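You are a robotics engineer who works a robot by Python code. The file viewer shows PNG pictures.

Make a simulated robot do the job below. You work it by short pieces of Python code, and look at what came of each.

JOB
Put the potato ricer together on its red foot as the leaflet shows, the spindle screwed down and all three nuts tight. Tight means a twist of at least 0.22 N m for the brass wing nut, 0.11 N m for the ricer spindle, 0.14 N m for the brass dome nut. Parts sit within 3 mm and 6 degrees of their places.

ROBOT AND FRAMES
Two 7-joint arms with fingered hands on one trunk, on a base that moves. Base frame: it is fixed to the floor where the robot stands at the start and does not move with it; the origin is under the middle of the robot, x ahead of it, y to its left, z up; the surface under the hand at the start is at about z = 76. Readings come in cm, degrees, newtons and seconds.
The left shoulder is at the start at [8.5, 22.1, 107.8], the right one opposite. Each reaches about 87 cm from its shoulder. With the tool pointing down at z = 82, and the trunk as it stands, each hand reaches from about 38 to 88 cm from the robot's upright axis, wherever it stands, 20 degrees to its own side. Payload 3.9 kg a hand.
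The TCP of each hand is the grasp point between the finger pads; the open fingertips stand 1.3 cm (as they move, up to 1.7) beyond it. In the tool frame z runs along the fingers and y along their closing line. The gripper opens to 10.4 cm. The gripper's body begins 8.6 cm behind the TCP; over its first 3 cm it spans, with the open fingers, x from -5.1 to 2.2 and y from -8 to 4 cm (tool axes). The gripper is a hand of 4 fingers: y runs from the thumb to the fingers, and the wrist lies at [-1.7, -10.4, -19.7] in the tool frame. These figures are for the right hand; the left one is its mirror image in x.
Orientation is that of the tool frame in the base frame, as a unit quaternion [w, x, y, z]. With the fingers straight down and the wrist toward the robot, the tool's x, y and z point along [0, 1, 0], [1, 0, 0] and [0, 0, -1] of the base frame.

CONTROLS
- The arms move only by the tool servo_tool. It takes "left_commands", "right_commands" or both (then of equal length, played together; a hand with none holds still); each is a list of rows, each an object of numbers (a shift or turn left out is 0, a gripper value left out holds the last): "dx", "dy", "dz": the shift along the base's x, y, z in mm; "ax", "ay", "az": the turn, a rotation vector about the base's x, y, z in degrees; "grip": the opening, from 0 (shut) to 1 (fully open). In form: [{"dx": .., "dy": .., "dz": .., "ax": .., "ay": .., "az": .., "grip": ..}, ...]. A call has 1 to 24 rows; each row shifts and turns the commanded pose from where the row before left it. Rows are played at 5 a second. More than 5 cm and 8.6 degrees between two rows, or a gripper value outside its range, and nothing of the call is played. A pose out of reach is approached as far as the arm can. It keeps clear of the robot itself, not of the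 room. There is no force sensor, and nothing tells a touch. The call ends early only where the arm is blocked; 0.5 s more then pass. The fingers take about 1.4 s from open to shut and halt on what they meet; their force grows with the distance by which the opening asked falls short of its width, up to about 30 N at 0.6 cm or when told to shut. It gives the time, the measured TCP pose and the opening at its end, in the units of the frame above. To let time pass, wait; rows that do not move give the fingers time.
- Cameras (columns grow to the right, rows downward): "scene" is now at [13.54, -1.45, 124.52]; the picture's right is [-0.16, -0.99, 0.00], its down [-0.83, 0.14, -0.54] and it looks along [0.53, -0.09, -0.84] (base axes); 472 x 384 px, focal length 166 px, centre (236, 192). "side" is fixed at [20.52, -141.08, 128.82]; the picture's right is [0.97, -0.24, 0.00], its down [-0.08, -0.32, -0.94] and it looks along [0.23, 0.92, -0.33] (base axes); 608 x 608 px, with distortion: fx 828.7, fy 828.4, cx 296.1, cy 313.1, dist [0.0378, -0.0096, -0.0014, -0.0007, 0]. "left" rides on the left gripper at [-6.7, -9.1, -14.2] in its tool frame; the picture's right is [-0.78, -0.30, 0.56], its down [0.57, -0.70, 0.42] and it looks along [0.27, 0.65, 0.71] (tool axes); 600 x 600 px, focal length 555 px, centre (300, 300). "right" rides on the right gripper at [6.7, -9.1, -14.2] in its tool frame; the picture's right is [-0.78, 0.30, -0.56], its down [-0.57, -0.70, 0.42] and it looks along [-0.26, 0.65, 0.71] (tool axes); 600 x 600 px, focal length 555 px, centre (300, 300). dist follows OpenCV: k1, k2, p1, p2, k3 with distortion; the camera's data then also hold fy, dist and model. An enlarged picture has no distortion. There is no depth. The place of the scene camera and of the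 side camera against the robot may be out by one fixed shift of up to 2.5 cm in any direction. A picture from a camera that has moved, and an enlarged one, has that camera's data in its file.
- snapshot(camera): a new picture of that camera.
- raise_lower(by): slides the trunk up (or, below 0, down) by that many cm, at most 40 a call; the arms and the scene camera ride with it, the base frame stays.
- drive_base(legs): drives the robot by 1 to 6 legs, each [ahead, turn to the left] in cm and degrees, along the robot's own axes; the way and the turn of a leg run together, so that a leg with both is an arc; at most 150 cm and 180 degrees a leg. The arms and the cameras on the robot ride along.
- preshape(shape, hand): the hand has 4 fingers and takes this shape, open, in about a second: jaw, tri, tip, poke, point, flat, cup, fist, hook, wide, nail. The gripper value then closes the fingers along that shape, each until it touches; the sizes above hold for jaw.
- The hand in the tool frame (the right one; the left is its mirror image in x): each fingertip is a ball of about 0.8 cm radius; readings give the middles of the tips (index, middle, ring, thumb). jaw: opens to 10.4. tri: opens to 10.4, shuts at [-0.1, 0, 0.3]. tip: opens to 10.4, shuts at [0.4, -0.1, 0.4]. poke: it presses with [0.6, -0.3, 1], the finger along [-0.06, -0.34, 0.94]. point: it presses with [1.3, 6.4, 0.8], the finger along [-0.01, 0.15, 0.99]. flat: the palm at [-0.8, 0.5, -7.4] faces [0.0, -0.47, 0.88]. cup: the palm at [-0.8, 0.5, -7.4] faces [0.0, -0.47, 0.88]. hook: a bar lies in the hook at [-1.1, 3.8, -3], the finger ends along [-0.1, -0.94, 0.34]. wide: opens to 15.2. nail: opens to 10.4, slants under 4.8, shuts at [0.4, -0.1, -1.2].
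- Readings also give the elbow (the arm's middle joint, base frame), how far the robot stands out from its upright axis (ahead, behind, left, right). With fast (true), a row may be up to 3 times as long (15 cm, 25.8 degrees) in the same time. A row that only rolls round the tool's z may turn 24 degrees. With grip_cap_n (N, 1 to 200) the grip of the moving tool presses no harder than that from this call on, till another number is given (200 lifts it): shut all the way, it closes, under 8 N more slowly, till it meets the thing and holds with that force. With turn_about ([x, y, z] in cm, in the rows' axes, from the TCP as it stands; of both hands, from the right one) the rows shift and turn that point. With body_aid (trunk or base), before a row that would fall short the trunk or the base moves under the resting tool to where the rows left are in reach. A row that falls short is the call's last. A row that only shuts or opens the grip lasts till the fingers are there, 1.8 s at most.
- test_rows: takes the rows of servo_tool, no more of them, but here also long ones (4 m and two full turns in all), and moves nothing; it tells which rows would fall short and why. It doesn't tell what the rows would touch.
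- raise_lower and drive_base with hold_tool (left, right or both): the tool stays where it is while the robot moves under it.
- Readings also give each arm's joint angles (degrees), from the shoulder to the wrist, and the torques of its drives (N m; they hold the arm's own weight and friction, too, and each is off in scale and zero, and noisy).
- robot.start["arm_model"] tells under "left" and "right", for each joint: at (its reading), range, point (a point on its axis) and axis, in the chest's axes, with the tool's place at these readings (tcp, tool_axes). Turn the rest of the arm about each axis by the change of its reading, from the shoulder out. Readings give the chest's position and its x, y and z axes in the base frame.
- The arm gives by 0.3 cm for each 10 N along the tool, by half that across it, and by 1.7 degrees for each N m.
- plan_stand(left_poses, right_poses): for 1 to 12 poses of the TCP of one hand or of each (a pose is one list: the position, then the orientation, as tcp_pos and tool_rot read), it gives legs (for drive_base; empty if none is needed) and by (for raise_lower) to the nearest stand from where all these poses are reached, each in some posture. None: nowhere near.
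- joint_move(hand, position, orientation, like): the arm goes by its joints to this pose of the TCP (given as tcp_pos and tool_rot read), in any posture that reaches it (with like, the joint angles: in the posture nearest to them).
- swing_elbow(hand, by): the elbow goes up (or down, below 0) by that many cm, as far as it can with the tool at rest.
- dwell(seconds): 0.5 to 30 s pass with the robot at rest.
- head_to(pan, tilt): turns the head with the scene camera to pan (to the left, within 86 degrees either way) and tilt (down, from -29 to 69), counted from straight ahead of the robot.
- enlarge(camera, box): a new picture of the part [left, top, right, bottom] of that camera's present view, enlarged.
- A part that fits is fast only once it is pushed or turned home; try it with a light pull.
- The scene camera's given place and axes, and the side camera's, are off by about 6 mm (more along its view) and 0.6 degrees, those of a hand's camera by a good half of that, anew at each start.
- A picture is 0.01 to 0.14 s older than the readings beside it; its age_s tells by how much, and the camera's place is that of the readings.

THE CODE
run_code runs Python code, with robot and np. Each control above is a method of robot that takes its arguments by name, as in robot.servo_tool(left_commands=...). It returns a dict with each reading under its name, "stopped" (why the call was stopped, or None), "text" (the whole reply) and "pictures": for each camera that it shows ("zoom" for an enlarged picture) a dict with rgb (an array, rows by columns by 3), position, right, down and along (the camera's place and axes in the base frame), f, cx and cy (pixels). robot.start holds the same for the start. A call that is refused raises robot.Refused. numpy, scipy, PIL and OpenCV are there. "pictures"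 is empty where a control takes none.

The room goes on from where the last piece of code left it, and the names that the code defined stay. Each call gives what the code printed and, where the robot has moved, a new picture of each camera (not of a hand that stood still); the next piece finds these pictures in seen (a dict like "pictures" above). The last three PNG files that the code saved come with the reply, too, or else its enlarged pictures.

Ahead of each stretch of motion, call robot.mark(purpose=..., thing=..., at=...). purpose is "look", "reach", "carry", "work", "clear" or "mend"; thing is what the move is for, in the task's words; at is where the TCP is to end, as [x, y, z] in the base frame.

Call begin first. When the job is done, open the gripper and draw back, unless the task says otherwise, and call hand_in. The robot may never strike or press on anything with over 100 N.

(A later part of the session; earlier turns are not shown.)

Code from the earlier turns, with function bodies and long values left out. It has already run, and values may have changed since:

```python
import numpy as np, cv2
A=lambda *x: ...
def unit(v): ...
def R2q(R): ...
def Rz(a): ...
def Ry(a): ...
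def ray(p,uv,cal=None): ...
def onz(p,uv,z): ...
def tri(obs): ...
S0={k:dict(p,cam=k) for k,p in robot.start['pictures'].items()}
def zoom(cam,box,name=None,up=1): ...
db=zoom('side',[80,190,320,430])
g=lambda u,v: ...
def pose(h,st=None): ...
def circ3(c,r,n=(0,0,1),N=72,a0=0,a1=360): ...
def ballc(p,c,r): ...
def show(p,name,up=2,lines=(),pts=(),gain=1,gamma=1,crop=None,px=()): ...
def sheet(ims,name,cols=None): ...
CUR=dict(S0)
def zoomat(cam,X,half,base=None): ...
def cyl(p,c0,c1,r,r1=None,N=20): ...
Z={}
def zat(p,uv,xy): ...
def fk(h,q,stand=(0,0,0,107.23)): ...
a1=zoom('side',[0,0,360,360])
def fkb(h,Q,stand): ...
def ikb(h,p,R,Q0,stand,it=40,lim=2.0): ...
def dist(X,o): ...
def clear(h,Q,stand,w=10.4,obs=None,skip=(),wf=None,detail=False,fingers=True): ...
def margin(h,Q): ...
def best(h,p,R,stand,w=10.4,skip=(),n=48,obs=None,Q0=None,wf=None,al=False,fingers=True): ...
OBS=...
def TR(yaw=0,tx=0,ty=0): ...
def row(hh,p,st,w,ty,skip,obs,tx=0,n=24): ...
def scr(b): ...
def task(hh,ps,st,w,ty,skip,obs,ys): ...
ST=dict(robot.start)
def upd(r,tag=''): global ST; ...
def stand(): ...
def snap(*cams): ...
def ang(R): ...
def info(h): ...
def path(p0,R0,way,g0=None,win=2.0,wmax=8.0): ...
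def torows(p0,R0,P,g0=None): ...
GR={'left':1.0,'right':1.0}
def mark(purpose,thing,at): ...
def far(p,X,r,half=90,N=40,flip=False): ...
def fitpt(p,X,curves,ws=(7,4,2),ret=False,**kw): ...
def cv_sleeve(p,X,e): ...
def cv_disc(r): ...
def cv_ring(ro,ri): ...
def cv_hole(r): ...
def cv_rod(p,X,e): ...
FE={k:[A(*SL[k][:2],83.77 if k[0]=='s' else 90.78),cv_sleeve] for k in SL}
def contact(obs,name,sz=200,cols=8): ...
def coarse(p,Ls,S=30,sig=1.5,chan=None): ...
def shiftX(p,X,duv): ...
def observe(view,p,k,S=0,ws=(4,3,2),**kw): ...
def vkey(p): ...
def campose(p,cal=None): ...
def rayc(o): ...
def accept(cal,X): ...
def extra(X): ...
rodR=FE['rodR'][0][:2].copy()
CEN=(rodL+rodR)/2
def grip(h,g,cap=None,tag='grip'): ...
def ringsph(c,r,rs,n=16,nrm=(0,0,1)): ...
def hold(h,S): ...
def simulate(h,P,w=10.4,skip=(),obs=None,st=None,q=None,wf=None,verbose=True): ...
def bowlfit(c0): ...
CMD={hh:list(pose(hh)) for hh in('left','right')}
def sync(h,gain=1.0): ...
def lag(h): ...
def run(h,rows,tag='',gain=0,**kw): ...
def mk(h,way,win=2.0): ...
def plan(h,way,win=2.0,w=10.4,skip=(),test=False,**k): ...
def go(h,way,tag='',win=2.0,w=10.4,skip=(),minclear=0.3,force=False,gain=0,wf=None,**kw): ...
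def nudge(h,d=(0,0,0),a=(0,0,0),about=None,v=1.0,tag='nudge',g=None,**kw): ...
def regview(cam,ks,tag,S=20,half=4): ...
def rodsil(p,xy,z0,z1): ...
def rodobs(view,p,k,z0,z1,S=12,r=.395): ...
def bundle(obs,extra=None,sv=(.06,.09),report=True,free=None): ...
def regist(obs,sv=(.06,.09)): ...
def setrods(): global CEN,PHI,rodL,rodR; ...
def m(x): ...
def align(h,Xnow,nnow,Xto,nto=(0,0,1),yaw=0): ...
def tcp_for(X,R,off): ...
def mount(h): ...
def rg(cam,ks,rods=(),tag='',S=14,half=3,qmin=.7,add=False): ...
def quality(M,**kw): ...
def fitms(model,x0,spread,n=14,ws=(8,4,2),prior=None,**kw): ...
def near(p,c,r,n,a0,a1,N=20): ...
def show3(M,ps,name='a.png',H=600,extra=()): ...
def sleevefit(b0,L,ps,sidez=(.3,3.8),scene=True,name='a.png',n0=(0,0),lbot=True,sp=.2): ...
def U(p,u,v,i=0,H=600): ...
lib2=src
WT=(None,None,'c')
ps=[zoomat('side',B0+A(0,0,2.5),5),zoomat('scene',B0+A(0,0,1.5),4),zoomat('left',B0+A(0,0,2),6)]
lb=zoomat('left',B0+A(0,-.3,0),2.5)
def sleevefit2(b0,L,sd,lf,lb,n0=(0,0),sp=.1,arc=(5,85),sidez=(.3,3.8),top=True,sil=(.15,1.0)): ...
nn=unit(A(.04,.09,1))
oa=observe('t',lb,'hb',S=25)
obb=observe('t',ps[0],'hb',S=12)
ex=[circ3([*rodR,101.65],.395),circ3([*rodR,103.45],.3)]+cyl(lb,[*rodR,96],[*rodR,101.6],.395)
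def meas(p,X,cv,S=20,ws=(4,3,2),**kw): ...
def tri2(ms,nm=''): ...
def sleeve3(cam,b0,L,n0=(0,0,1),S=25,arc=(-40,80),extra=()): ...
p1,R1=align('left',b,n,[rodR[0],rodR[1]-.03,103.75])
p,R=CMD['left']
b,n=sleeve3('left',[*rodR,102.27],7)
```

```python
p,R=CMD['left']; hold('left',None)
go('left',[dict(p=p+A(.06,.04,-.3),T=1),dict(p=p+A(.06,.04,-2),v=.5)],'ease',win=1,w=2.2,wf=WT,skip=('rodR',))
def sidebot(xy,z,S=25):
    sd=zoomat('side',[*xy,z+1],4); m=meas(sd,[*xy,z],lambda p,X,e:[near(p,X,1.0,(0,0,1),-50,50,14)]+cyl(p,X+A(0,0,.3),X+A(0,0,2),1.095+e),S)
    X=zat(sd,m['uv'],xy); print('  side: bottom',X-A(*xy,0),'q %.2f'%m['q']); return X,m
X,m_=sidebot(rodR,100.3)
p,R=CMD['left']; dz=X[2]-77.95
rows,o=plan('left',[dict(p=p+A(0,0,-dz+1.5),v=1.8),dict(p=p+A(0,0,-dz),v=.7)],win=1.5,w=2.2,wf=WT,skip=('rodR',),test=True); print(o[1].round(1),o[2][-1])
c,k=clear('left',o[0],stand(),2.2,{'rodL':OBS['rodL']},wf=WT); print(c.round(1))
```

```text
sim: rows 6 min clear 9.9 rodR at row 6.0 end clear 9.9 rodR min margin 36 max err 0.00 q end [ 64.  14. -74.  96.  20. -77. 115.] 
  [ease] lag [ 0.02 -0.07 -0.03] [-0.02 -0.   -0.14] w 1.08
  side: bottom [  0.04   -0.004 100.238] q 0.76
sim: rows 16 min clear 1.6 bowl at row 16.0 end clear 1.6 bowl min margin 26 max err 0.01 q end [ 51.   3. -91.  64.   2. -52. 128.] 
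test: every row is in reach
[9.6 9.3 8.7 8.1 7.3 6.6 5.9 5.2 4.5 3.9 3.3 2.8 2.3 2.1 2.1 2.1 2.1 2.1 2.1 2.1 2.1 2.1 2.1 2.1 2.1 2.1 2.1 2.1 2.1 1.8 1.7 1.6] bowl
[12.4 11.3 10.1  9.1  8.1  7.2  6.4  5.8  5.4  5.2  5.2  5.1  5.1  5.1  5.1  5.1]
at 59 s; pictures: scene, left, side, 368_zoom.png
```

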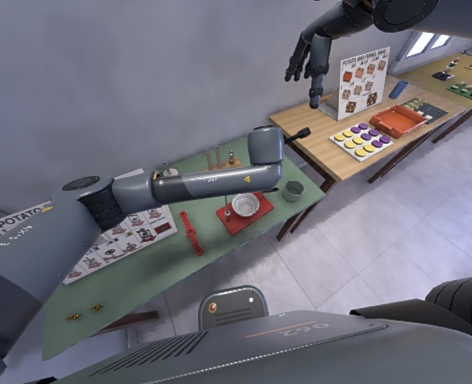

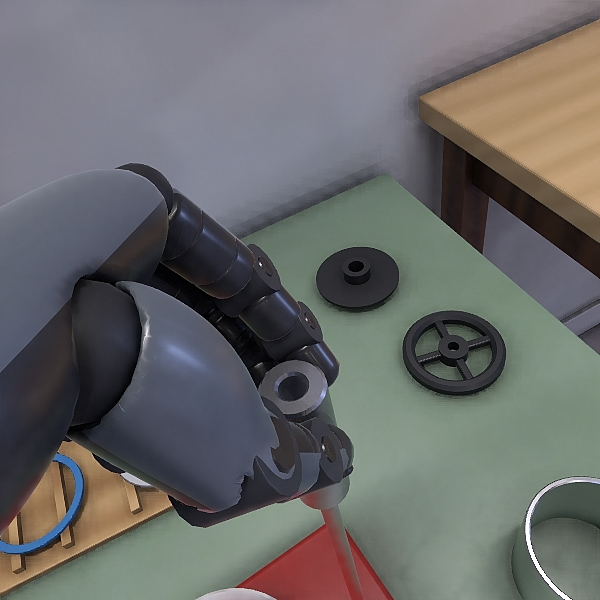

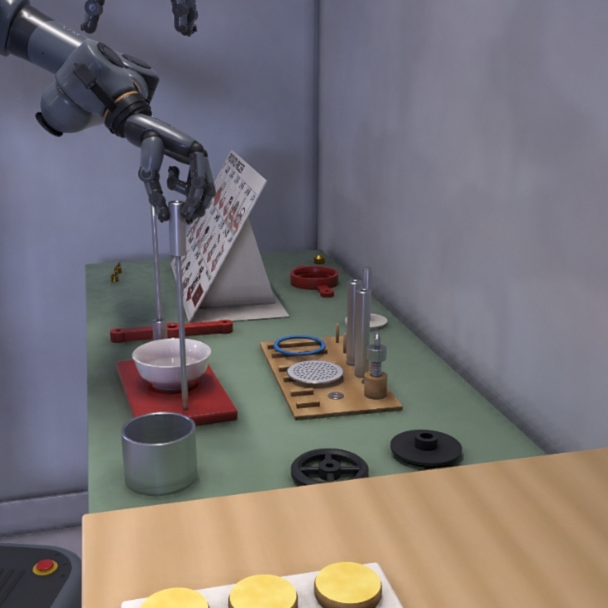

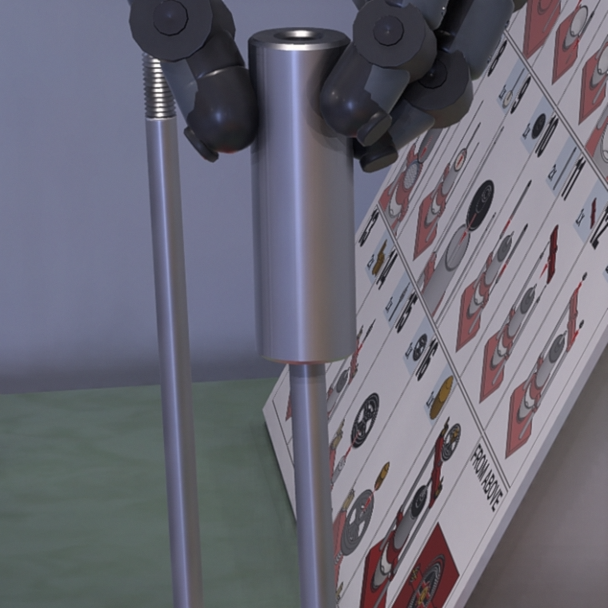

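```python
go('left',[dict(p=p+A(0,0,-dz+1.5),v=1.8),dict(p=p+A(0,0,-dz-.03),v=.7)],'slide',win=1.5,w=2.2,wf=WT,skip=('rodR',)); info('left')
X,m_=sidebot(rodR,77.95,S=12)
if X[2]<78.15:
    mark('clear','short sleeve',CMD['left'][0]+A(0,4,6)); grip('left',.38); sync('left',.5); OBS['sR']=('c',*rodR,77.9,84.9,1.1)
snap('scene','left')
def cylw(p,c0,c1,r): 
    a=unit(np.asarray(c1)-np.asarray(c0)); return [circ3(c0,r,a),circ3(c1,r,a)]+cyl(p,c0,c1,r)
def armlines(p,h):
    tp,tR,P,AX=fk(h,ST[h+'_joint angles'],stand()); d=pose(h)[0]-tp; P=P+d
    f1=P[4]+AX[4]*((P[5]-P[4])@AX[4]); u=unit(P[5]-f1)
    return cylw(p,P[5]-u*3,P[5]+u*3.6,3.7)+cylw(p,P[4],f1,3.3)+[ballc(p,campose(CUR[h])[0]-campose(CUR[h])[1][:,2]*1.0,1.9)]
w_=pose('left')[0]+pose('left')[1]@A(1.7,-10.4,-19.7)
ps=[zoomat('side',w_-A(-2,0,2),13),zoomat('scene',w_,16)]
sheet([show(q,None,608/q['rgb'].shape[0],armlines(q,'left'),gamma=.7) for q in ps],'a.png')
```

```text
sim: rows 16 min clear 1.6 bowl at row 16.0 end clear 1.6 bowl min margin 26 max err 0.01 q end [ 51.   3. -91.  64.   2. -52. 128.] 
  [slide] lag [-0.03 -0.07  0.07] [-0.02 -0.   -0.14] w 1.03
left t=62.9 tcp [ 31.46 -36.72  83.72] yaw -9.9 z [-0.057 -0.451 -0.891] w 1.03 tri 
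   q [50.9, 3.2, -90.4, 64.2, 2.5, -52.0, 128.2] el [22.44, 8.15, 111.87] chest z 130.29 
   tips [[-0.82, 1.17, 0.39], [1.11, 1.34, 0.51], [3.04, -0.44, -6.38], [-0.07, -1.67, 0.27]] tq [13.24, -2.92, 4.85, 3.74, -1.31, 0.08, 0.19]
  side: bottom [-0.035  0.003 78.038] q 0.85
  [grip] lag [-0.02 -0.05  0.1 ] [-0.02 -0.   -0.14] w 4.0
at 64 s; pictures: scene, left, side, a.png
```

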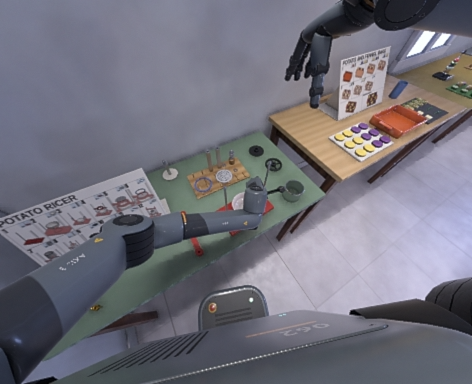

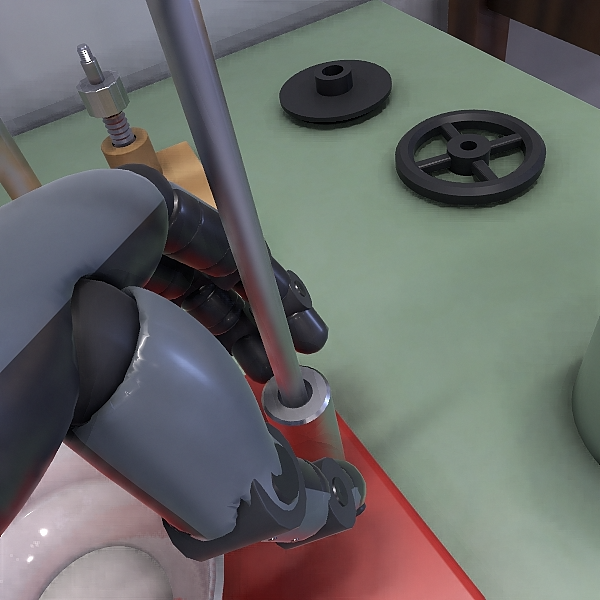

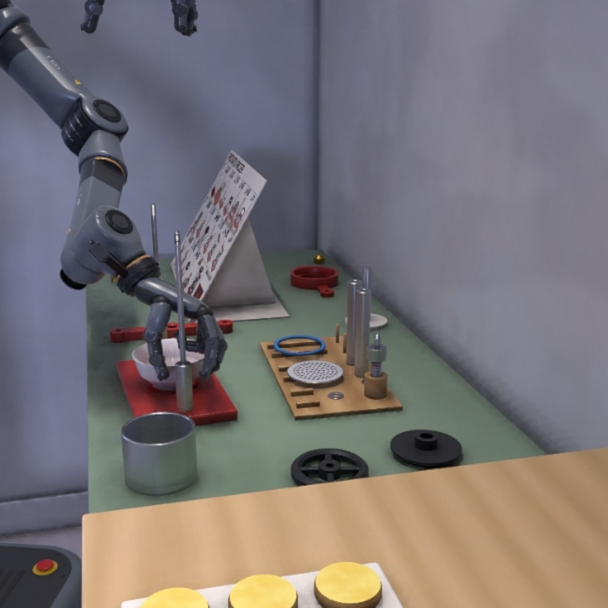

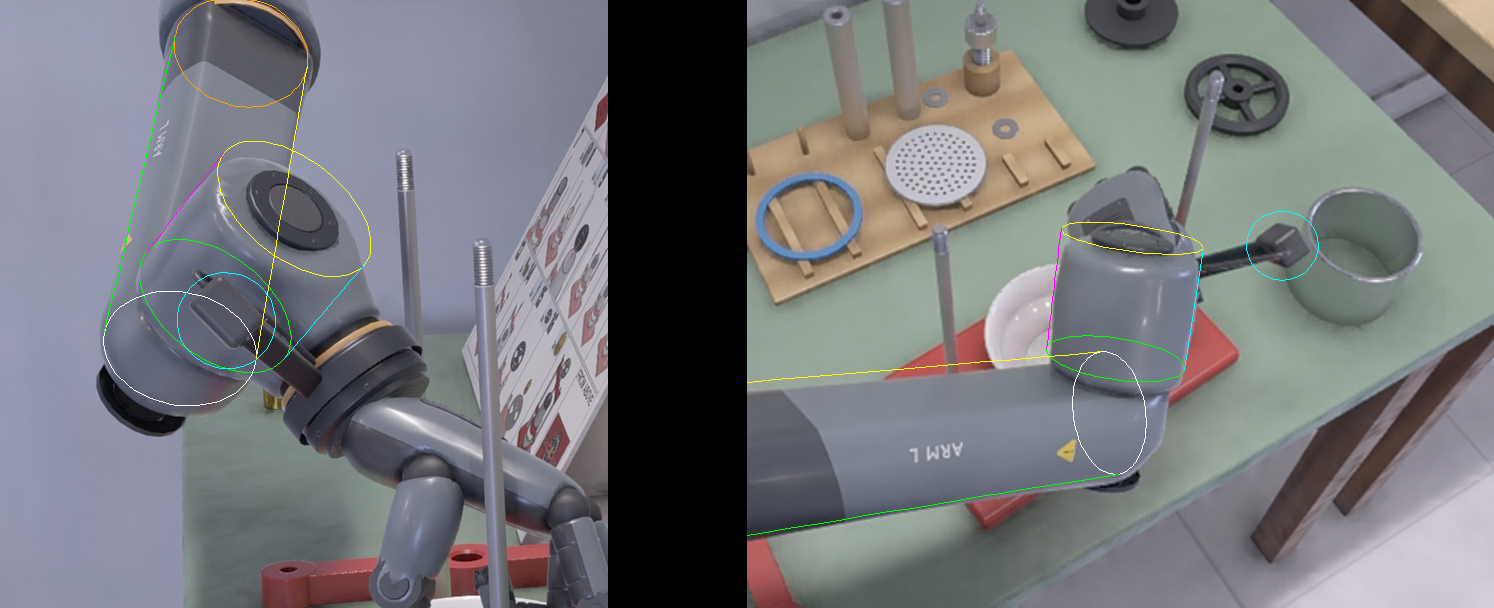

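```python
lib2=lib2.replace("[[6.9,-9.7,-14.9,2.9],[3.5,-9,-15.5,1.8]]","[[6.95,-9.75,-14.9,2.1],[4.3,-8.6,-14.3,1.3]]").replace("seg((-1.7,-10.4,-19.7),(-1.7,-6.3,-14.2),4.5,3.6,3)","seg((-1.7,-10.4,-19.7),(-1.7,-6.7,-14.7),4.5,3.5,3)").replace("(f0,f1,4.2,3.7,8),(f1,P[:,5],3.9,4.5,2)","(f0,f1,3.8,3.4,10),(f1,P[:,5],3.6,4.5,2),(f1,f1+(f1-P[:,5])*.35,2.6,2.6,1)")
exec(lib2)
snap('side'); lz=zoom('side',[215,135,305,225])
def arc(st,d,t):
    if abs(t)<1e-6: return (st[0]+d*np.cos(np.radians(st[2])),st[1]+d*np.sin(np.radians(st[2])),st[2],st[3])
    r=d/np.radians(t); a0=np.radians(st[2]); a1=a0+np.radians(t)
    return (st[0]+r*(np.sin(a1)-np.sin(a0)),st[1]-r*(np.cos(a1)-np.cos(a0)),st[2]+t,st[3])
CC=A(66.3,24.65,77.45); s0=stand(); obc={k:OBS[k] for k in('leaflet','support','wall','plunger')}
res=[]
for d,t in((16,0),(16,-15),(16,-30),(20,-15)):
  for z in(124,130,136):
    st=arc(s0,d,t)[:3]+(z,); line=[]
    for y in(-15,0,15,30):
        R=TR(y); p=CC-R@A(.6,0,0); r=best('left',p,R,st,12,n=60,obs=obc,al=True)
        if r is None: line.append('   --   '); continue
        Q,c,k,mg=r; cm=c.copy(); Qk=Q
        for dz_ in range(2,30,2):
            Qk,e=ikb('left',p+A(min(dz_,6)/4,0,dz_),R,Qk,st); ck,_=clear('left',Qk,st,12,obc); cm=np.minimum(cm,np.where(e<.1,ck,-9)); mg=np.minimum(mg,margin('left',Qk))
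        sc=np.minimum(cm,3)+np.minimum(mg,15)/15; i=sc.argmax(); res.append((sc[i],cm[i],mg[i],st,y,Q[i]))
        line.append('%4.1f/%2d%s'%(cm[i],mg[i],'+' if Q[i,5]>0 else '-'))
    print(d,t,np.round(st,1),' '.join(line))
show(lz,'a.png',1,[A([[50.1,3.1,103.5],[51.2,45.7,103.5]]),A([[44.0-.5+0,3.3,89.9],[50.1,3.1,103.5]])],gamma=.8)
```

```text
16 0 [  3.1  -3.5 -20.4 124. ]  0.5/17-  1.1/14-  0.8/23+  1.1/23+
16 0 [  3.1  -3.5 -20.4 130. ]  0.5/20-  1.0/21+  0.8/16-  1.1/23+
16 0 [  3.1  -3.5 -20.4 136. ]  0.5/ 6-  1.0/19+  0.8/11+  1.1/19+
16 -15 [  2.2  -5.4 -35.4 124. ]  0.5/ 9-  1.0/ 8-  0.8/16-  1.1/16-
16 -15 [  2.2  -5.4 -35.4 130. ]  0.5/17-  1.0/ 6-  0.8/ 9-  1.1/17+
16 -15 [  2.2  -5.4 -35.4 136. ]  0.5/ 3-  0.9/20-  0.8/15-  1.1/14+
16 -30 [  1.   -7.1 -50.4 124. ]  0.5/10-  1.0/ 2-  0.8/ 8-  1.1/ 7-
16 -30 [  1.   -7.1 -50.4 130. ]  0.5/ 9-  1.0/ 4-  0.8/ 2-  1.1/ 6-
16 -30 [  1.   -7.1 -50.4 136. ]  0.5/16-  1.0/14-  0.8/11-  1.1/ 7+
20 -15 [  5.8  -7.3 -35.4 124. ]  0.5/ 7-  1.0/16-  0.8/ 7-  1.1/12-
20 -15 [  5.8  -7.3 -35.4 130. ] -0.1/15-  1.0/ 6-  0.8/18-  1.1/10-
20 -15 [  5.8  -7.3 -35.4 136. ]  0.5/19-  1.0/14-  0.8/ 9-  1.1/15-
at 64 s; pictures: a.png
```

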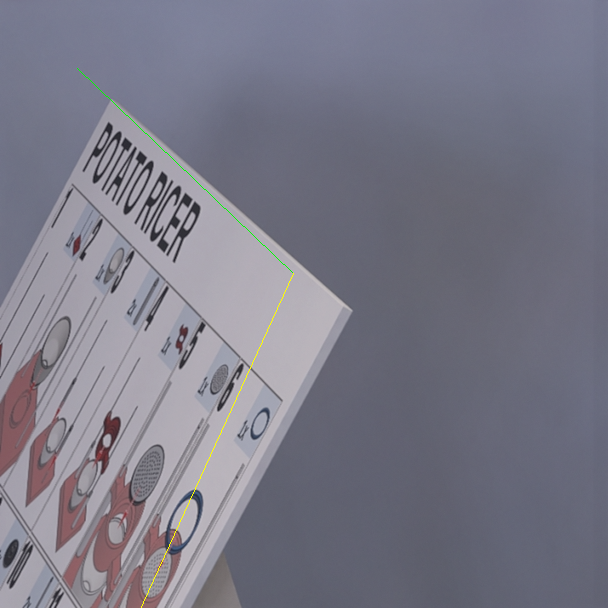

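```python
lt=zoom('scene',[0,170,190,300]); 
c0=zoomat('side',[50,3,103],3)
s0z=S0['scene']
tr_=tri([(s0z,(181.2,110.2)),(lz,(345,305))]); print('top R',tr_)
print('top L on same z',onz(lz,(110,100),tr_[0][2]))
print('bot R',tri([(S0['scene'],(202.5,220.5)),(db,g(441,535))]),'bot L',onz(S0['scene'],(51.5,241.5),76.4))
# top edge seen by the left camera at the start
pl0=S0['left']
for uv in((600,313),(316,477),(100,600)): print(onz(pl0,uv,tr_[0][2]-.2))
print('back edge in zoom',onz(Z['ca'][0],(720/1.2,224/1.2),tr_[0][2]-.2),onz(Z['ca'][0],(85/1.2,607/1.2),tr_[0][2]-.2))
print('support',onz(CUR['side'],(272.5,303),76.3),zat(lz,(228,558),(50,11)))
show(lt,'a.png',1.5,gamma=.8)
```

```text
top R (array([ 51.482,   3.233, 102.569]), [0.044372712894303175, 0.04437271289430828])
top L on same z [ 52.114  44.783 102.569]
bot R (array([36.627,  3.699, 76.662]), [0.06537117105910589, 0.0653711710591022]) bot L [37.488 45.795 76.4  ]
[ 51.688   9.532 102.369]
[ 52.019  19.06  102.369]
[ 52.427  29.076 102.369]
back edge in zoom [ 51.946  12.107 102.369] [ 52.064  19.043 102.369]
support [54.313 12.136 76.3  ] [49.635 11.067 94.199]
at 64 s; pictures: a.png
```

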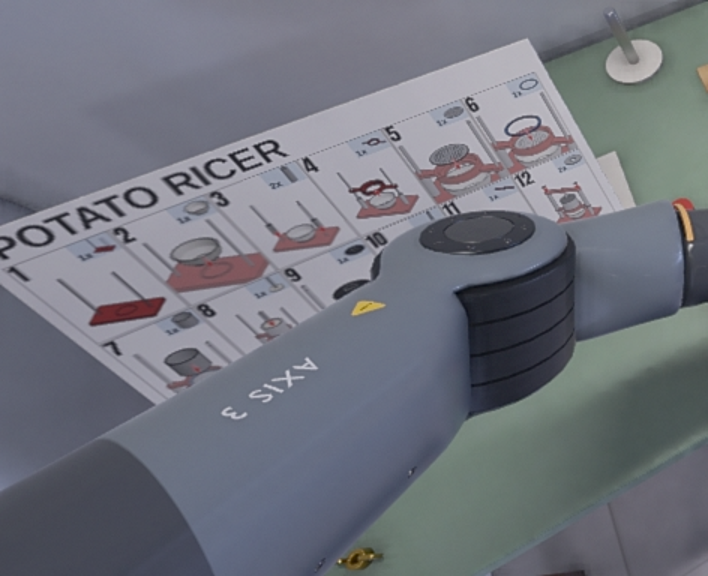

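```python
RLf=Rz(-1.0)@Ry(29.8)
OBS['leaflet']=('b',(44.55,24.5,89.45),(.25,21.1,15.1),RLf); OBS['support']=('b',(47.3,24.5,86),(4.5,13,11),Rz(-1.2)@Ry(-15)); OBS['wall']=('b',(86,0,100),(10,200,100))
for X in([52.15,24.5,102.4],[51.5,3.2,102.57],[36.6,3.7,76.6]): print('%.2f'%dist(A(X),OBS['leaflet']),end=' ')
for X in([54.4,12.1,76.3],[49.7,11.5,94.2]): print('%.2f'%dist(A(X),OBS['support']),end=' ')
obc={k:OBS[k] for k in('leaflet','support','wall','plunger')}
def cpose(y,dz_,tl=14):
    R=TR(y); p=CC-R@A(.6,0,0); return p+A(0,0,dz_),Ry(tl*np.clip((dz_-.3)/3.5,0,1))@R
print(Ry(14)@TR(0)@A(1.7,-10.4,-19.7))
res=[]
for d,t in((12,0),(16,0),(16,-15),(20,-15)):
  for z in(124,130,136):
    st=arc(s0,d,t)[:3]+(z,); line=[]
    for y in(-15,0,15,30,40):
        p,R=cpose(y,0); r=best('left',p,R,st,12,n=60,obs=obc,al=True)
        if r is None: line.append('   --   '); continue
        Q,c,k,mg=r; cm=c.copy(); Qk=Q
        for dz_ in (1,2,3,4,6,8,11,14,18,22,26,30):
            Qk,e=ikb('left',*cpose(y,dz_),Qk,st); ck,_=clear('left',Qk,st,12,obc); cm=np.minimum(cm,np.where(e<.1,ck,-9)); mg=np.minimum(mg,margin('left',Qk))
        sc=np.minimum(cm,3)+np.minimum(mg,15)/15; i=sc.argmax(); res.append((sc[i],cm[i],mg[i],st,y,Q[i]))
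        line.append('%4.1f/%2d%s %2d%%'%(cm[i],mg[i],'+' if Q[i,5]>0 else '-',100*np.mean(cm>1)))
    print(d,t,np.round(st,1),' '.join(line))
```

```text
-0.09 0.08 -0.05 0.29 0.20 [-5.325  1.7   21.631]
12 0 [ -0.6  -2.1 -20.4 124. ]  1.4/14- 12%  1.2/11- 18%  1.3/30+  5%  1.9/24+ 23%  2.3/26+  8%
12 0 [ -0.6  -2.1 -20.4 130. ]  0.2/24-  0%  1.2/11+ 23%  1.3/24+ 15%  1.7/24+ 23%  2.3/37+ 10%
12 0 [ -0.6  -2.1 -20.4 136. ]  0.8/24-  2%  0.7/21-  4%  1.3/13+ 13%  1.9/24+ 11%  2.3/25+ 11%
16 0 [  3.1  -3.5 -20.4 124. ] -2.8/12-  0%  1.2/13+  6%  1.3/15+ 29%  1.9/27+ 16%  2.3/22+ 18%
16 0 [  3.1  -3.5 -20.4 130. ]  1.4/20-  5%  1.2/19- 10%  1.3/15+ 19%  1.9/17+ 23%  2.3/13+ 16%
16 0 [  3.1  -3.5 -20.4 136. ]  1.4/ 9-  3%  1.1/13+  6%  1.3/11+ 15%  1.9/20+ 25%  2.3/27+ 20%
16 -15 [  2.2  -5.4 -35.4 124. ]  1.4/18-  2%  1.2/ 3-  8%  1.3/ 7+ 15%  1.9/17+ 35%  2.3/15+ 24%
16 -15 [  2.2  -5.4 -35.4 130. ]  1.4/18-  5%  1.2/17-  1%  1.3/12+ 24%  1.9/11+ 12%  2.3/20+ 35%
16 -15 [  2.2  -5.4 -35.4 136. ]  1.4/ 2+  6%  1.1/19-  2%  1.3/17- 14%  1.9/14+ 35%  2.3/16+ 30%
20 -15 [  5.8  -7.3 -35.4 124. ]  1.4/12-  7%  1.2/13- 20%  1.3/18- 34%  1.9/13- 32%  2.3/12+ 25%
20 -15 [  5.8  -7.3 -35.4 130. ]  1.4/16-  6%  1.2/16-  5%  1.3/ 5+ 20%  1.9/12- 25%  2.3/15+ 42%
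20 -15 [  5.8  -7.3 -35.4 136. ]  0.7/14-  0%  0.5/25-  0%  1.3/ 8- 19%  1.9/12- 27%  2.3/15+ 33%
at 64 s; pictures: none, as the robot has not moved
```

```python
obp={k:OBS[k] for k in('rodL','rodR','sL','sR','leaflet','cup')}
for d,t,back in((16,-15,0),(16,-15,8),(16,-15,16),(16,0,8),(16,0,16),(16,-25,16)):
  for z in(130,138):
    st=arc(arc(s0,d,t),-back,0)[:3]+(z,); line=[]
    for y in(18,33,43):
        R=TR(y); p=A(*CEN,86.3)-R@A(.6,0,0); r=best('left',p,R,st,12,n=60,obs=obp,al=True)
        if r is None: line.append('   --   '); continue
        Q,c,k,mg=r; cm=c.copy(); Qk=Q
        for dz_ in range(2,23,2):
            Qk,e=ikb('left',p+A(0,0,dz_),R,Qk,st); ck,_=clear('left',Qk,st,12,obp); cm=np.minimum(cm,np.where(e<.1,ck,-9)); mg=np.minimum(mg,margin('left',Qk))
        sc=np.minimum(cm,3)+np.minimum(mg,15)/7; o_=[]
        for sg in(-1,1):
            s_=np.where(np.sign(Q[:,5])==sg,sc,-99); i=s_.argmax(); o_.append('%4.1f/%2d'%(cm[i],mg[i]) if s_[i]>-99 else '   --  ')
        line.append('[- %s + %s]'%tuple(o_))
    print(d,t,back,np.round(st,1),' '.join(line))
```

```text
16 -15 0 [  2.2  -5.4 -35.4 130. ] [- -9.0/ 2 +  4.6/19] [- -9.0/ 2 +  2.8/ 5] [-  1.4/ 2 +  1.4/10]
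16 -15 0 [  2.2  -5.4 -35.4 138. ] [- -9.0/ 2 +  4.6/10] [- -9.0/ 2 +  2.8/19] [-  1.4/ 2 +  1.4/20]
16 -15 8 [ -4.3  -0.8 -35.4 130. ] [-  3.8/ 2 +  4.6/19] [-  2.8/ 2 +  2.8/16] [- -9.0/ 2 +  1.4/17]
16 -15 8 [ -4.3  -0.8 -35.4 138. ] [-  4.6/ 4 +  4.6/22] [- -9.0/ 2 +  2.8/15] [- -9.0/ 2 +  1.4/19]
16 -15 16 [-10.8   3.9 -35.4 130. ] [-  4.6/14 +  4.6/26] [-  2.8/ 8 +  2.8/17] [-  1.4/ 9 +  1.4/15]
16 -15 16 [-10.8   3.9 -35.4 138. ] [-  4.6/17 +  4.6/22] [-  2.8/ 9 +  2.8/18] [-  1.4/ 7 +  1.4/15]
16 0 8 [ -4.4  -0.7 -20.4 130. ] [-  4.6/10 +  4.6/ 4] [-  2.8/ 3 +  2.8/10] [-  1.4/ 2 +  1.4/ 8]
16 0 8 [ -4.4  -0.7 -20.4 138. ] [-  4.6/ 8 +  4.6/13] [-  2.8/ 7 +  2.8/ 4] [-  1.4/ 2 +  1.4/ 3]
16 0 16 [-11.9   2.1 -20.4 130. ] [-  4.6/18 +  4.6/18] [-  2.8/ 8 +  2.8/12] [-  1.4/10 +  1.4/ 6]
16 0 16 [-11.9   2.1 -20.4 138. ] [-  4.6/11 +  4.6/ 9] [-  2.8/ 3 +    --  ]    --   
16 -25 16 [ -9.8   4.8 -45.4 130. ] [-  4.6/11 +  4.6/16] [-  2.8/ 4 +  2.8/19] [-  1.4/ 2 +  1.4/18]
16 -25 16 [ -9.8   4.8 -45.4 138. ] [-  4.6/12 +  4.6/26] [-  2.8/ 4 +  2.8/16] [-  1.4/ 2 +  1.4/22]
at 64 s; pictures: none, as the robot has not moved
```

```python
st=arc(s0,16,-15)[:3]+(135,); y=30
p,R=cpose(y,0); Q,c,k,mg=best('left',p,R,st,12,n=120,obs=obc,al=True); cm=c.copy(); Qk=Q; Q0_=Q.copy()
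for dz_ in (1,2,3,4,6,8,11,14,18,22,26,30,33):
    Qk,e=ikb('left',*cpose(y,dz_),Qk,st); ck,_=clear('left',Qk,st,12,obc); cm=np.minimum(cm,np.where(e<.1,ck,-9)); mg=np.minimum(mg,margin('left',Qk))
Qtop=Qk.copy()
# carry on to the ricer
R2=TR(33); pe=A(*CEN,108)-R2@A(.6,0,0); pa,Ra=cpose(y,33); mg2=np.full(len(Q),99.); c2=np.full(len(Q),99.)
for pp,RR_,g_ in path(pa,Ra,[dict(p=pe,R=R2),dict(p=pe-A(0,0,21.7),v=2)]):
    Qk,e=ikb('left',pp,RR_,Qk,st); ck,_=clear('left',Qk,st,12,obp); c2=np.minimum(c2,np.where(e<.1,ck,-9)); mg2=np.minimum(mg2,margin('left',Qk))
for i in np.lexsort((Q[:,2],np.sign(Q[:,5]))):
    if cm[i]>.8: print(i,Q[i].round(),'top',Qtop[i].round(),'%.1f/%2d'%(cm[i],mg[i]),'| end',Qk[i].round(),'%.1f/%2d'%(c2[i],mg2[i]))
```

```text
58 [ 58.  11. 133.  71. -30. -28. -50.] top [ 99.  16. 121.  97. -89. -51. -32.] 1.9/ 7 | end [  63.  -21.  145.    4. -162.  -91.  109.] -9.0/ 2
7 [ 59.  13. 136.  71. -29. -27. -54.] top [102.  18. 124.  97. -93. -47. -32.] 1.9/ 2 | end [  63.  -21.  145.    4. -162.  -91.  109.] -9.0/ 2
56 [ 61.  16. 140.  71. -29. -26. -61.] top [103.  19. 125.  97. -94. -46. -32.] 1.9/ 2 | end [  63.  -21.  145.    4. -162.  -91.  109.] -9.0/ 2
10 [ 63.  19. 144.  71. -28. -26. -66.] top [103.  19. 125.  97. -94. -46. -32.] 1.9/ 2 | end [  63.  -21.  145.    4. -162.  -91.  109.] -9.0/ 2
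24 [ 63.  20. 145.  71. -28. -25. -68.] top [103.  19. 125.  97. -94. -46. -32.] 1.9/ 2 | end [  63.  -21.  145.    4. -162.  -91.  109.] -9.0/ 2
55 [ 63.  20. 145.  71. -28. -25. -68.] top [103.  19. 125.  97. -94. -46. -32.] 1.9/ 2 | end [  63.  -21.  145.    4. -162.  -91.  109.] -9.0/ 2
17 [ 63.  20. 145.  71. -28. -25. -68.] top [103.  19. 125.  97. -94. -46. -32.] 1.9/ 2 | end [  63.  -21.  145.    4. -162.  -91.  109.] -9.0/ 2
29 [ 63.  20. 145.  71. -28. -25. -68.] top [103.  19. 125.  97. -94. -46. -32.] 1.9/ 2 | end [  63.  -21.  145.    4. -162.  -91.  109.] -9.0/ 2
36 [ 63.  20. 145.  71. -28. -25. -68.] top [103.  19. 125.  97. -94. -46. -32.] 1.9/ 2 | end [  63.  -21.  145.    4. -162.  -91.  109.] -9.0/ 2
45 [ 63.  20. 145.  71. -28. -25. -68.] top [103.  19. 125.  97. -94. -46. -32.] 1.9/ 2 | end [  63.  -21.  145.    4. -162.  -91.  109.] -9.0/ 2
22 [  42.   77. -105.   72. -149.   30.  -48.] top [  77.  125. -102.   98.  -98.   60. -122.] 1.9/14 | end [  71.    8. -103.   79. -119.   96.  -17.] 2.8/ 2
2 [  40.   77. -102.   72. -149.   30.  -50.] top [  73.  125.  -99.   98.  -97.   59. -122.] 1.9/14 | end [  71.    8. -103.   79. -120.   96.  -17.] 2.8/ 2
51 [  26.   79.  -83.   72. -149.   32.  -60.] top [  48.  125.  -79.   98.  -90.   54. -122.] 1.9/14 | end [  71.    8. -103.   79. -120.   96.  -17.] 2.8/ 2
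11 [  26.   79.  -82.   72. -149.   32.  -60.] top [  47.  125.  -78.   98.  -90.   53. -122.] 1.9/14 | end [  71.    8. -103.   79. -120.   96.  -17.] 2.8/ 2
47 [  25.   79.  -81.   72. -149.   32.  -61.] top [  46.  125.  -77.   98.  -89.   53. -122.] 1.9/14 | end [  71.    8. -103.   79. -120.   96.  -17.] 2.8/ 2
12 [   4.   75.  -50.   72. -151.   36.  -76.] top [  10.  130.  -52.   97.  -76.   43. -124.] 1.9/13 | end [ -64.  145.   45.  133. -107.   41.  -31.] -9.0/ 2
44 [  -4.   71.  -35.   71. -153.   38.  -84.] top [  -4.  135.  -45.   97.  -67.   37. -127.] 1.7/11 | end [ -64.  145.   45.  133. -107.   41.  -31.] -9.0/ 2
at 64 s; pictures: none, as the robot has not moved
```

```python
p,R=CMD['left']
wayR=[dict(p=p+A(.3,3.2,5),v=2),dict(p=p+A(.8,7,14),R=TR(-5,0,-15)),dict(p=A(36,-26,108),R=TR(0,0,-5)),dict(p=A(40,-12,116),R=TR(10))]
rows,o=plan('left',wayR,w=4,wf=WT,test=True); print(o[1].round(1)); qa=o[0][-1]
def jsim(h,qa,qb,st,w=10.4,obs=None,n=21):
    Q=np.linspace(qa,qb,n); c,k=clear(h,Q,st,w,obs); tp=fkb(h,Q,st)[0]; i=c.argmin()
    print('  joint path: min clear %.1f %s at %d/%d'%(c[i],k[i],i,n-1),'tcp x max %.1f z min %.1f'%(tp[:,0].max(),tp[:,2].min())); return Q,tp
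for z in(135,):
    st=arc(s0,16,-15)[:3]+(z,)
    for dz_,dx_ in((33,0),(35,-4),(36,-8)):
        pa,Ra=cpose(30,dz_); pa=pa+A(dx_,0,0)
        qb,e=ikb('left',pa,Ra,Qtop[11],st); print(dz_,dx_,qb.round(),e); Q_,tp=jsim('left',qa,qb[0],st)
print(tp[::2])
for back,z in((0,142),(6,140),(10,138),(10,142)):
    st2=arc(st,-back,0)[:3]+(z,); pa,Ra,_,_=fk('left',Qtop[11],st2)
    P=path(pa,Ra,[dict(p=A(42,-15,112),R=TR(33)),dict(p=pe,R=R2),dict(p=pe-A(0,0,21.7),v=2)]); print(back,z,end=' ')
    o=simulate('left',P,12,obs=obp,st=st2,q=Qtop[11]); print(o[0][[5,10,15,18]].round())
```

```text
sim: rows 15 min clear 0.8 sR at row 1.0 end clear 14.1 rodL min margin 0 max err 0.00 q end [  70.   43.  -61.  121.   49. -114.  109.] 
test: every row is in reach
[ 0.8  0.8  0.8  1.   1.4  1.7  1.9  2.2  2.6  3.2  3.8  4.   4.7  5.8  6.6  7.1  7.8  8.4  8.1  8.1  7.9  8.1  8.5  9.2 10.2 11.4 12.3 13.3 13.7 14.1]
33 0 [[  47.  125.  -78.   98.  -90.   53. -122.]] [0.]
  joint path: min clear -2.7 wall at 15/20 tcp x max 76.0 z min 110.2
35 -4 [[  47.  133.  -79.  107.  -89.   53. -121.]] [0.002]
  joint path: min clear -0.1 wall at 10/20 tcp x max 74.5 z min 112.1
36 -8 [[  47.  141.  -80.  116.  -88.   51. -120.]] [0.]
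  joint path: min clear 1.3 wall at 10/20 tcp x max 73.2 z min 113.1
[[ 48.694 -32.399 120.71 ]
 [ 56.557 -31.993 122.146]
 [ 63.912 -29.926 125.032]
 [ 69.539 -26.921 128.819]
 [ 72.644 -23.934 132.428]
 [ 73.162 -21.491 134.245]
 [ 71.826 -18.995 132.729]
 [ 69.673 -14.592 127.515]
 [ 67.219  -6.082 120.263]
 [ 63.93    7.407 114.38 ]
 [ 58.6    24.13  113.45 ]]
0 142 sim: rows 29 min clear 2.8 rodR at row 27.5 end clear 2.8 rodR min margin 0 max err 0.01 q end [  58.    4. -100.   67. -133.   94.  -23.] 
[[  49.  117.  -67.  129. -112.   72.  -77.]
 [  56.   72.  -66.  132. -125.  110.  -43.]
 [  75.   28.  -85.  106. -117.  114.  -19.]
 [  72.   17.  -88.   95. -120.  112.  -18.]]
6 140 sim: rows 29 min clear 2.8 rodR at row 29.0 end clear 2.8 rodR min margin 0 max err 0.01 q end [  60.    6.  -94.   62. -134.   93.  -31.] 
[[  50.  113.  -65.  125. -111.   75.  -79.]
 [  60.   71.  -65.  124. -123.  109.  -50.]
 [  75.   30.  -80.  100. -119.  114.  -30.]
 [  73.   19.  -83.   89. -122.  112.  -28.]]
10 138 sim: rows 30 min clear 2.8 rodR at row 30.0 end clear 2.8 rodR min margin 0 max err 0.01 q end [  62.    6.  -90.   58. -135.   93.  -37.] 
[[  51.  112.  -65.  121. -109.   75.  -83.]
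 [  61.   73.  -63.  119. -121.  107.  -56.]
 [  76.   35.  -76.   98. -120.  114.  -38.]
 [  76.   21.  -79.   85. -122.  113.  -35.]]
10 142 sim: rows 30 min clear 2.8 rodR at row 30.0 end clear 2.8 rodR min margin 0 max err 0.01 q end [  55.    1.  -86.   49. -143.   90.  -41.] 
[[  50.  111.  -66.  121. -111.   74.  -81.]
 [  59.   71.  -66.  118. -125.  104.  -55.]
 [  69.   33.  -74.   96. -128.  114.  -40.]
 [  69.   18.  -77.   82. -131.  113.  -37.]]
at 64 s; pictures: scene, side
```

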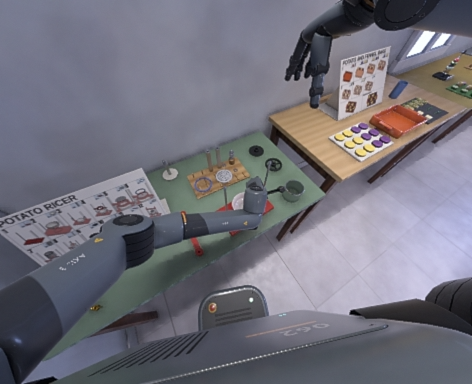

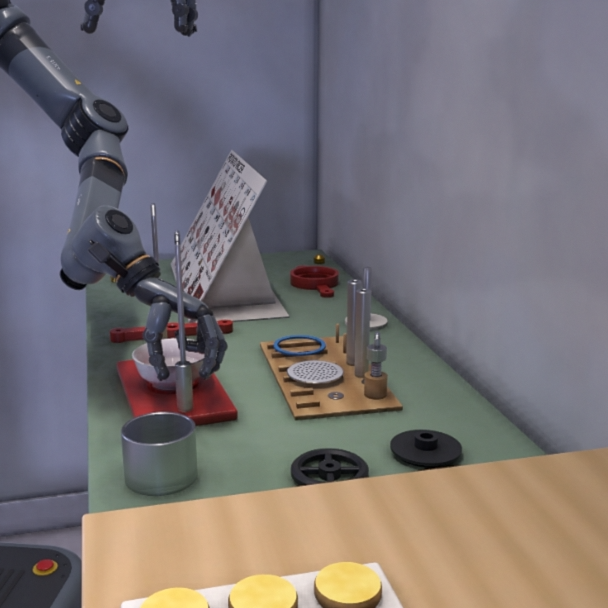

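```python
wayR=[dict(p=p+A(.3,3.2,5),v=2),dict(p=p+A(.8,7,14),R=TR(-5,0,-15)),dict(p=A(38,-22,108.5),R=TR(0,0,-5))]
mark('clear','short sleeve',[38,-22,108.5])
go('left',wayR,'retreat',w=4,wf=WT)
mark('reach','carrier ring',CC)
upd(robot.raise_lower(by=5.5)); sync('left'); sync('right'); info('left')
s1_=stand(); st=arc(s1_,16,-15)
pa,Ra=cpose(30,33); pa=pa+A(-7,0,0)
qb,e=ikb('left',pa,Ra,Qtop[11],st); qb=qb[0]; print(qb.round(),e)
pj,Rj,_,_=fk('left',qb,s1_); print(pj)
Q_,tp=jsim('left',A(ST['left_joint angles']),qb,s1_); print(tp[::4])
print('drive',[ '%.1f %s'%(lambda c:(c[0][0],c[1][0]))(clear('left',qb,arc(s1_,16*f,-15*f),10.4)) for f in(0,.25,.5,.75,1)])
print('right',[ '%.1f %s'%(lambda c:(c[0][0],c[1][0]))(clear('right',A(ST['right_joint angles']),arc(s1_,16*f,-15*f),10.4)) for f in(0,.5,1)])
```

```text
sim: rows 12 min clear 0.8 sR at row 1.0 end clear 7.3 rodL min margin 13 max err 0.01 q end [  66.   28.  -68.  108.   35. -102.  105.] 
  [retreat] lag [-0.03  0.18 -0.01] [-0.11 -0.08  0.08] w 4.05
left t=68.5 tcp [ 37.97 -21.98 113.9 ] yaw 0.1 z [ 0.001 -0.089 -0.996] w 4.05 tri 
   q [66.3, 28.7, -68.5, 108.7, 34.8, -101.5, 105.8] el [31.53, 15.88, 127.73] chest z 135.79 
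   tips [[-0.87, 2.75, 0.47], [1.1, 2.75, 0.44], [2.98, -0.58, -5.39], [0.09, -2.91, 0.17]] tq [15.3, 2.16, 7.35, 2.52, -1.3, -0.16, 0.1]
[  45.  135.  -81.  113.  -92.   48. -116.] [0.]
[ 35.902  45.416 110.45 ]
  joint path: min clear 4.2 leaflet at 17/20 tcp x max 60.8 z min 109.5
[[ 37.9   -21.962 113.978]
 [ 53.236 -13.78  118.11 ]
 [ 60.53   -3.878 124.171]
 [ 58.737   3.928 123.976]
 [ 50.862  18.193 114.105]
 [ 35.902  45.416 110.45 ]]
drive ['12.5 leaflet', '6.8 leaflet', '5.3 leaflet', '7.7 leaflet', '8.4 leaflet']
right ['20.7 torso', '20.7 torso', '20.7 torso']
at 69 s; pictures: scene, right, left, side
```

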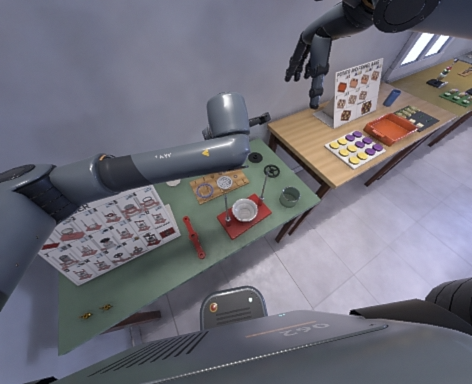

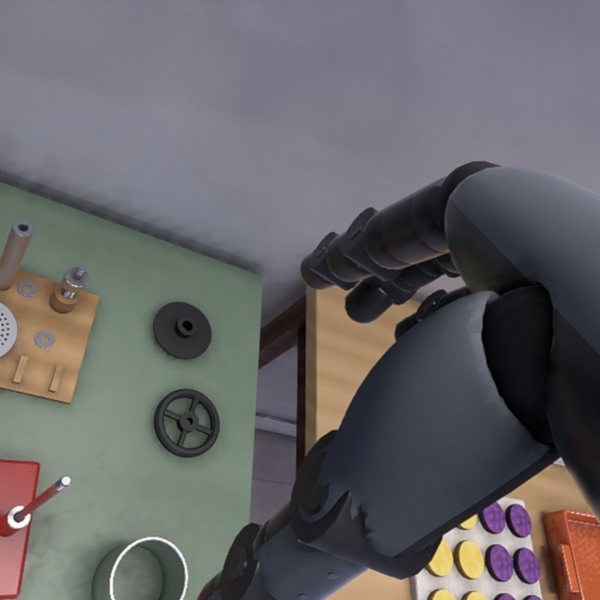

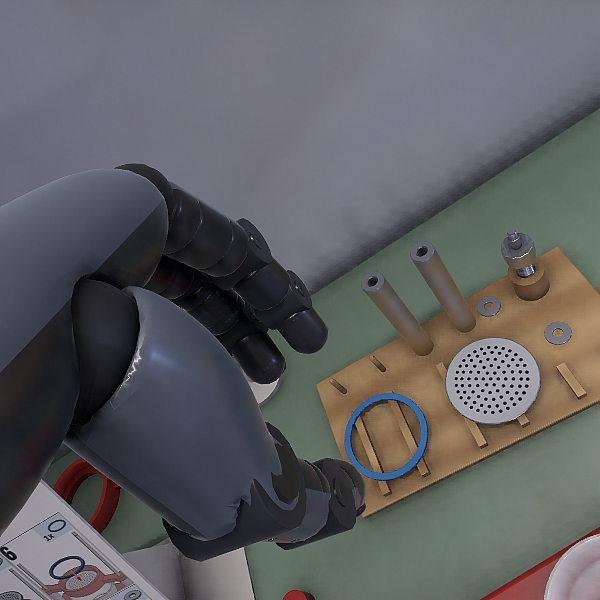

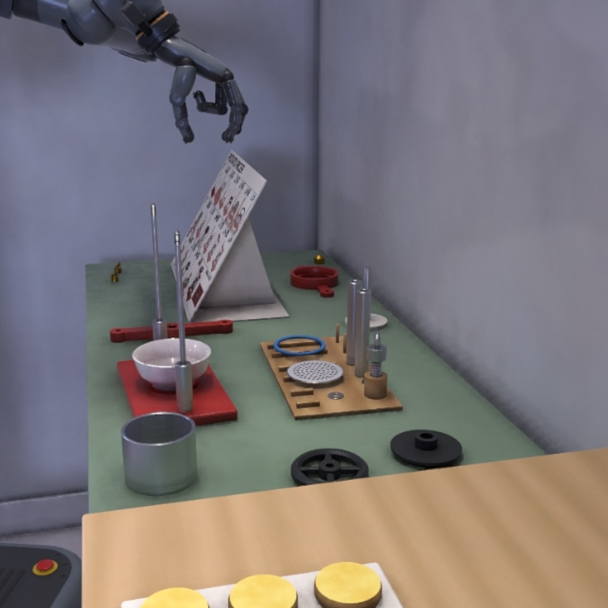

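```python
snap('scene'); wz=zoom('scene',[20,250,190,384],'a.png',1.6); 
sw=zoom('side',[0,440,120,560],'b.png',1)
print(onz(sw,(100,300),0),onz(CUR['side'],(40,520),0),onz(CUR['side'],(40,497),0))
```

```text
[-6.342 79.829  0.   ] [-0.149 67.317  0.   ] [-0.719 79.727  0.   ]
at 69 s; pictures: a.png, b.png
```

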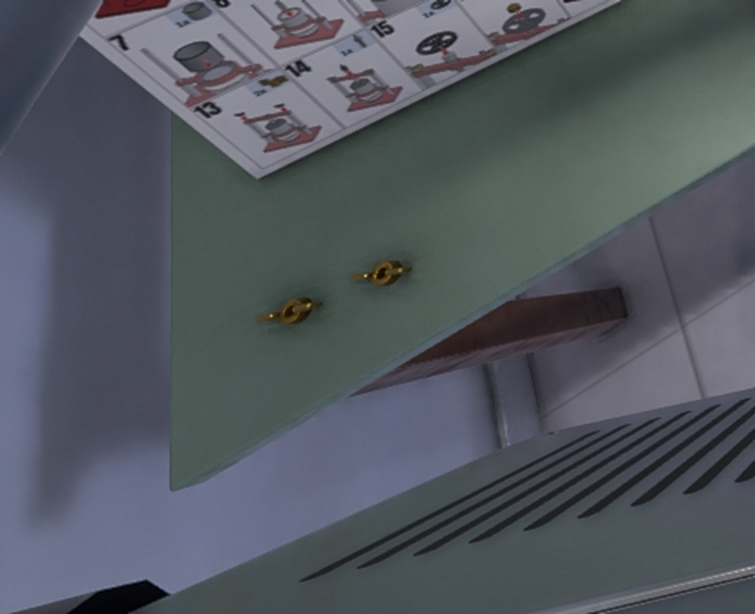

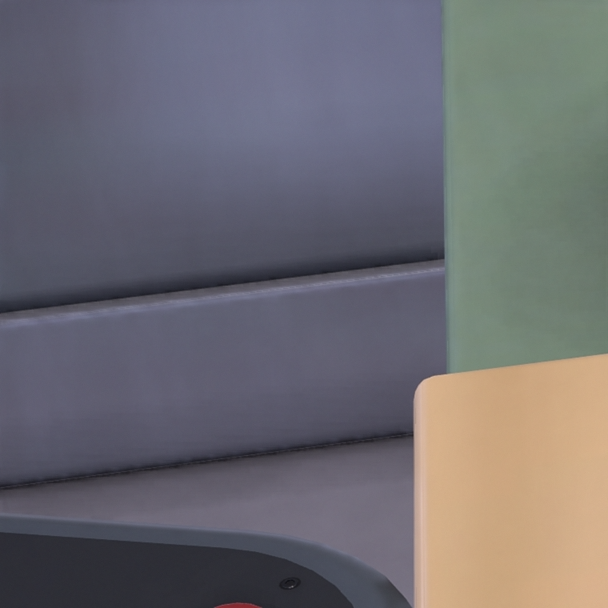

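```python
print(onz(sw,(200,461),0),onz(sw,(400,434),0),onz(wz,(537/1.6,400/1.6),0))
yw=onz(sw,(200,461),0)[1]+1.5
c,d=ray(a1,(858/1.6,600/1.6)); print('corner',c+(yw-c[1])/d[1]*d)
OBS['wallL']=('b',(0,yw-1+10,100),(200,10,100)); obc['wallL']=OBS['wallL']
for pt,yy in(((59.3,24.1,110.5),30),((58,14,111),30),((56,8,112),30)):
    Ra=Ry(14)@TR(yy); qb,e=ikb('left',A(pt),Ra,Qtop[11],st); qb=qb[0]; pj,Rj,_,_=fk('left',qb,s1_); print(pt,qb.round(),e,pj)
    Q_,tp=jsim('left',A(ST['left_joint angles']),qb,s1_); print('  wallL',clear('left',qb,s1_,10.4,{'w':OBS['wallL']}))
    print('  drive',[ '%.1f %s'%(lambda c:(c[0][0],c[1][0]))(clear('left',qb,arc(s1_,16*f,-15*f),10.4)) for f in(0,.25,.5,.75,1)])
    P=path(A(pt),Ra,[dict(p=cpose(30,28)[0],R=cpose(30,28)[1]),dict(p=cpose(30,3.8)[0],v=3),dict(p=cpose(30,0)[0],R=cpose(30,0)[1],w=4)])
    simulate('left',P,12.3,obs=obc,st=st,q=qb)
```

```text
[-0.064 61.721  0.   ] [10.299 61.797  0.   ] [17.393 61.458 -0.   ]
corner [77.535 63.221 80.38 ]
(59.3, 24.1, 110.5) [  45.  136.  -81.  114.  -93.   48. -116.] [0.] [ 35.62   45.309 110.5  ]
  joint path: min clear 4.4 leaflet at 17/20 tcp x max 60.7 z min 109.6
  wallL (array([9.29]), ['w'])
  drive ['9.3 wallL', '7.0 leaflet', '5.3 leaflet', '7.6 leaflet', '8.4 leaflet']
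sim: rows 16 min clear 1.9 wall at row 5.5 end clear 1.9 wall min margin 12 max err 0.01 q end [  27.   77.  -84.   70. -150.   31.  -59.] 
(58, 14, 111) [ 47. 128. -71. 122. -99.  62. -98.] [0.] [ 36.978  35.216 111.   ]
  joint path: min clear 7.0 leaflet at 17/20 tcp x max 55.7 z min 110.3
  wallL (array([10.97]), ['w'])
  drive ['11.0 wallL', '6.9 leaflet', '5.9 leaflet', '7.8 leaflet', '8.6 leaflet']
sim: rows 18 min clear 1.9 wall at row 6.5 end clear 1.9 wall min margin 14 max err 0.01 q end [  26.   77.  -83.   70. -150.   32.  -59.] 
(56, 8, 112) [  49.  121.  -64.  126. -101.   73.  -89.] [0.] [ 36.599  28.903 112.   ]
  joint path: min clear 9.8 leaflet at 18/20 tcp x max 52.4 z min 111.5
  wallL (array([10.701]), ['w'])
  drive ['10.7 wallL', '8.1 leaflet', '6.7 leaflet', '8.0 leaflet', '9.6 leaflet']
sim: rows 19 min clear 1.9 wall at row 8.5 end clear 1.9 wall min margin 14 max err 0.01 q end [  26.   77.  -82.   70. -150.   32.  -60.]
at 69 s; pictures: none, as the robot has not moved
```

```python
OBS['wall']=('b',(87,0,100),(10,200,100)); obc['wall']=OBS['wall']
Ra=Ry(14)@TR(30); qb,e=ikb('left',A(58,14,111),Ra,Qtop[11],st); qb=qb[0]; pj,Rj,_,_=fk('left',qb,s1_)
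r=upd(robot.joint_move(hand='left',position=[float(v) for v in pj],orientation=R2q(Rj),like=[float(v) for v in qb]),'flip'); info('left')
if np.abs(A(ST['left_joint angles'])-qb).max()<15:
    r=upd(robot.drive_base(legs=[[16,-15]]),'drive'); print(stand(),st); sync('left'); sync('right')
    upd(robot.preshape(shape='wide',hand='left')); GR['left']=1.0; info('left')
```

```text
left t=72.8 tcp [ 37.01  35.19 111.04] yaw 46.1 z [-0.234 -0.067 -0.97 ] w 4.04 tri 
   q [45.4, 128.0, -69.3, 121.6, -98.7, 61.8, -98.1] el [8.03, 45.12, 150.5] chest z 135.84 
   tips [[-0.87, 2.75, 0.47], [1.1, 2.75, 0.44], [2.98, -0.58, -5.39], [0.09, -2.91, 0.17]] tq [4.42, 8.14, 5.52, -2.52, 0.21, 0.03, 0.16]
(2.475, -5.345000000000001, np.float64(-35.5989552524547), 135.84) (np.float64(2.284470541849556), np.float64(-5.391881622874797), np.float64(-35.364925877380955), 135.79)
left t=75.7 tcp [ 57.97  13.93 110.95] yaw 30.7 z [-0.244 -0.001 -0.97 ] w 14.35 wide 
   q [45.4, 128.0, -69.2, 121.7, -98.7, 61.7, -98.0] el [32.5, 30.98, 150.67] chest z 135.84 
   tips [[-1.48, 8.23, -1.34], [1.06, 8.2, -1.16], [3.69, 7.84, -1.24], [-0.02, -8.17, -1.26]] tq [4.88, 8.91, 5.29, -2.93, 0.15, -0.05, 0.16]
at 76 s; pictures: scene, right, left, side
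```

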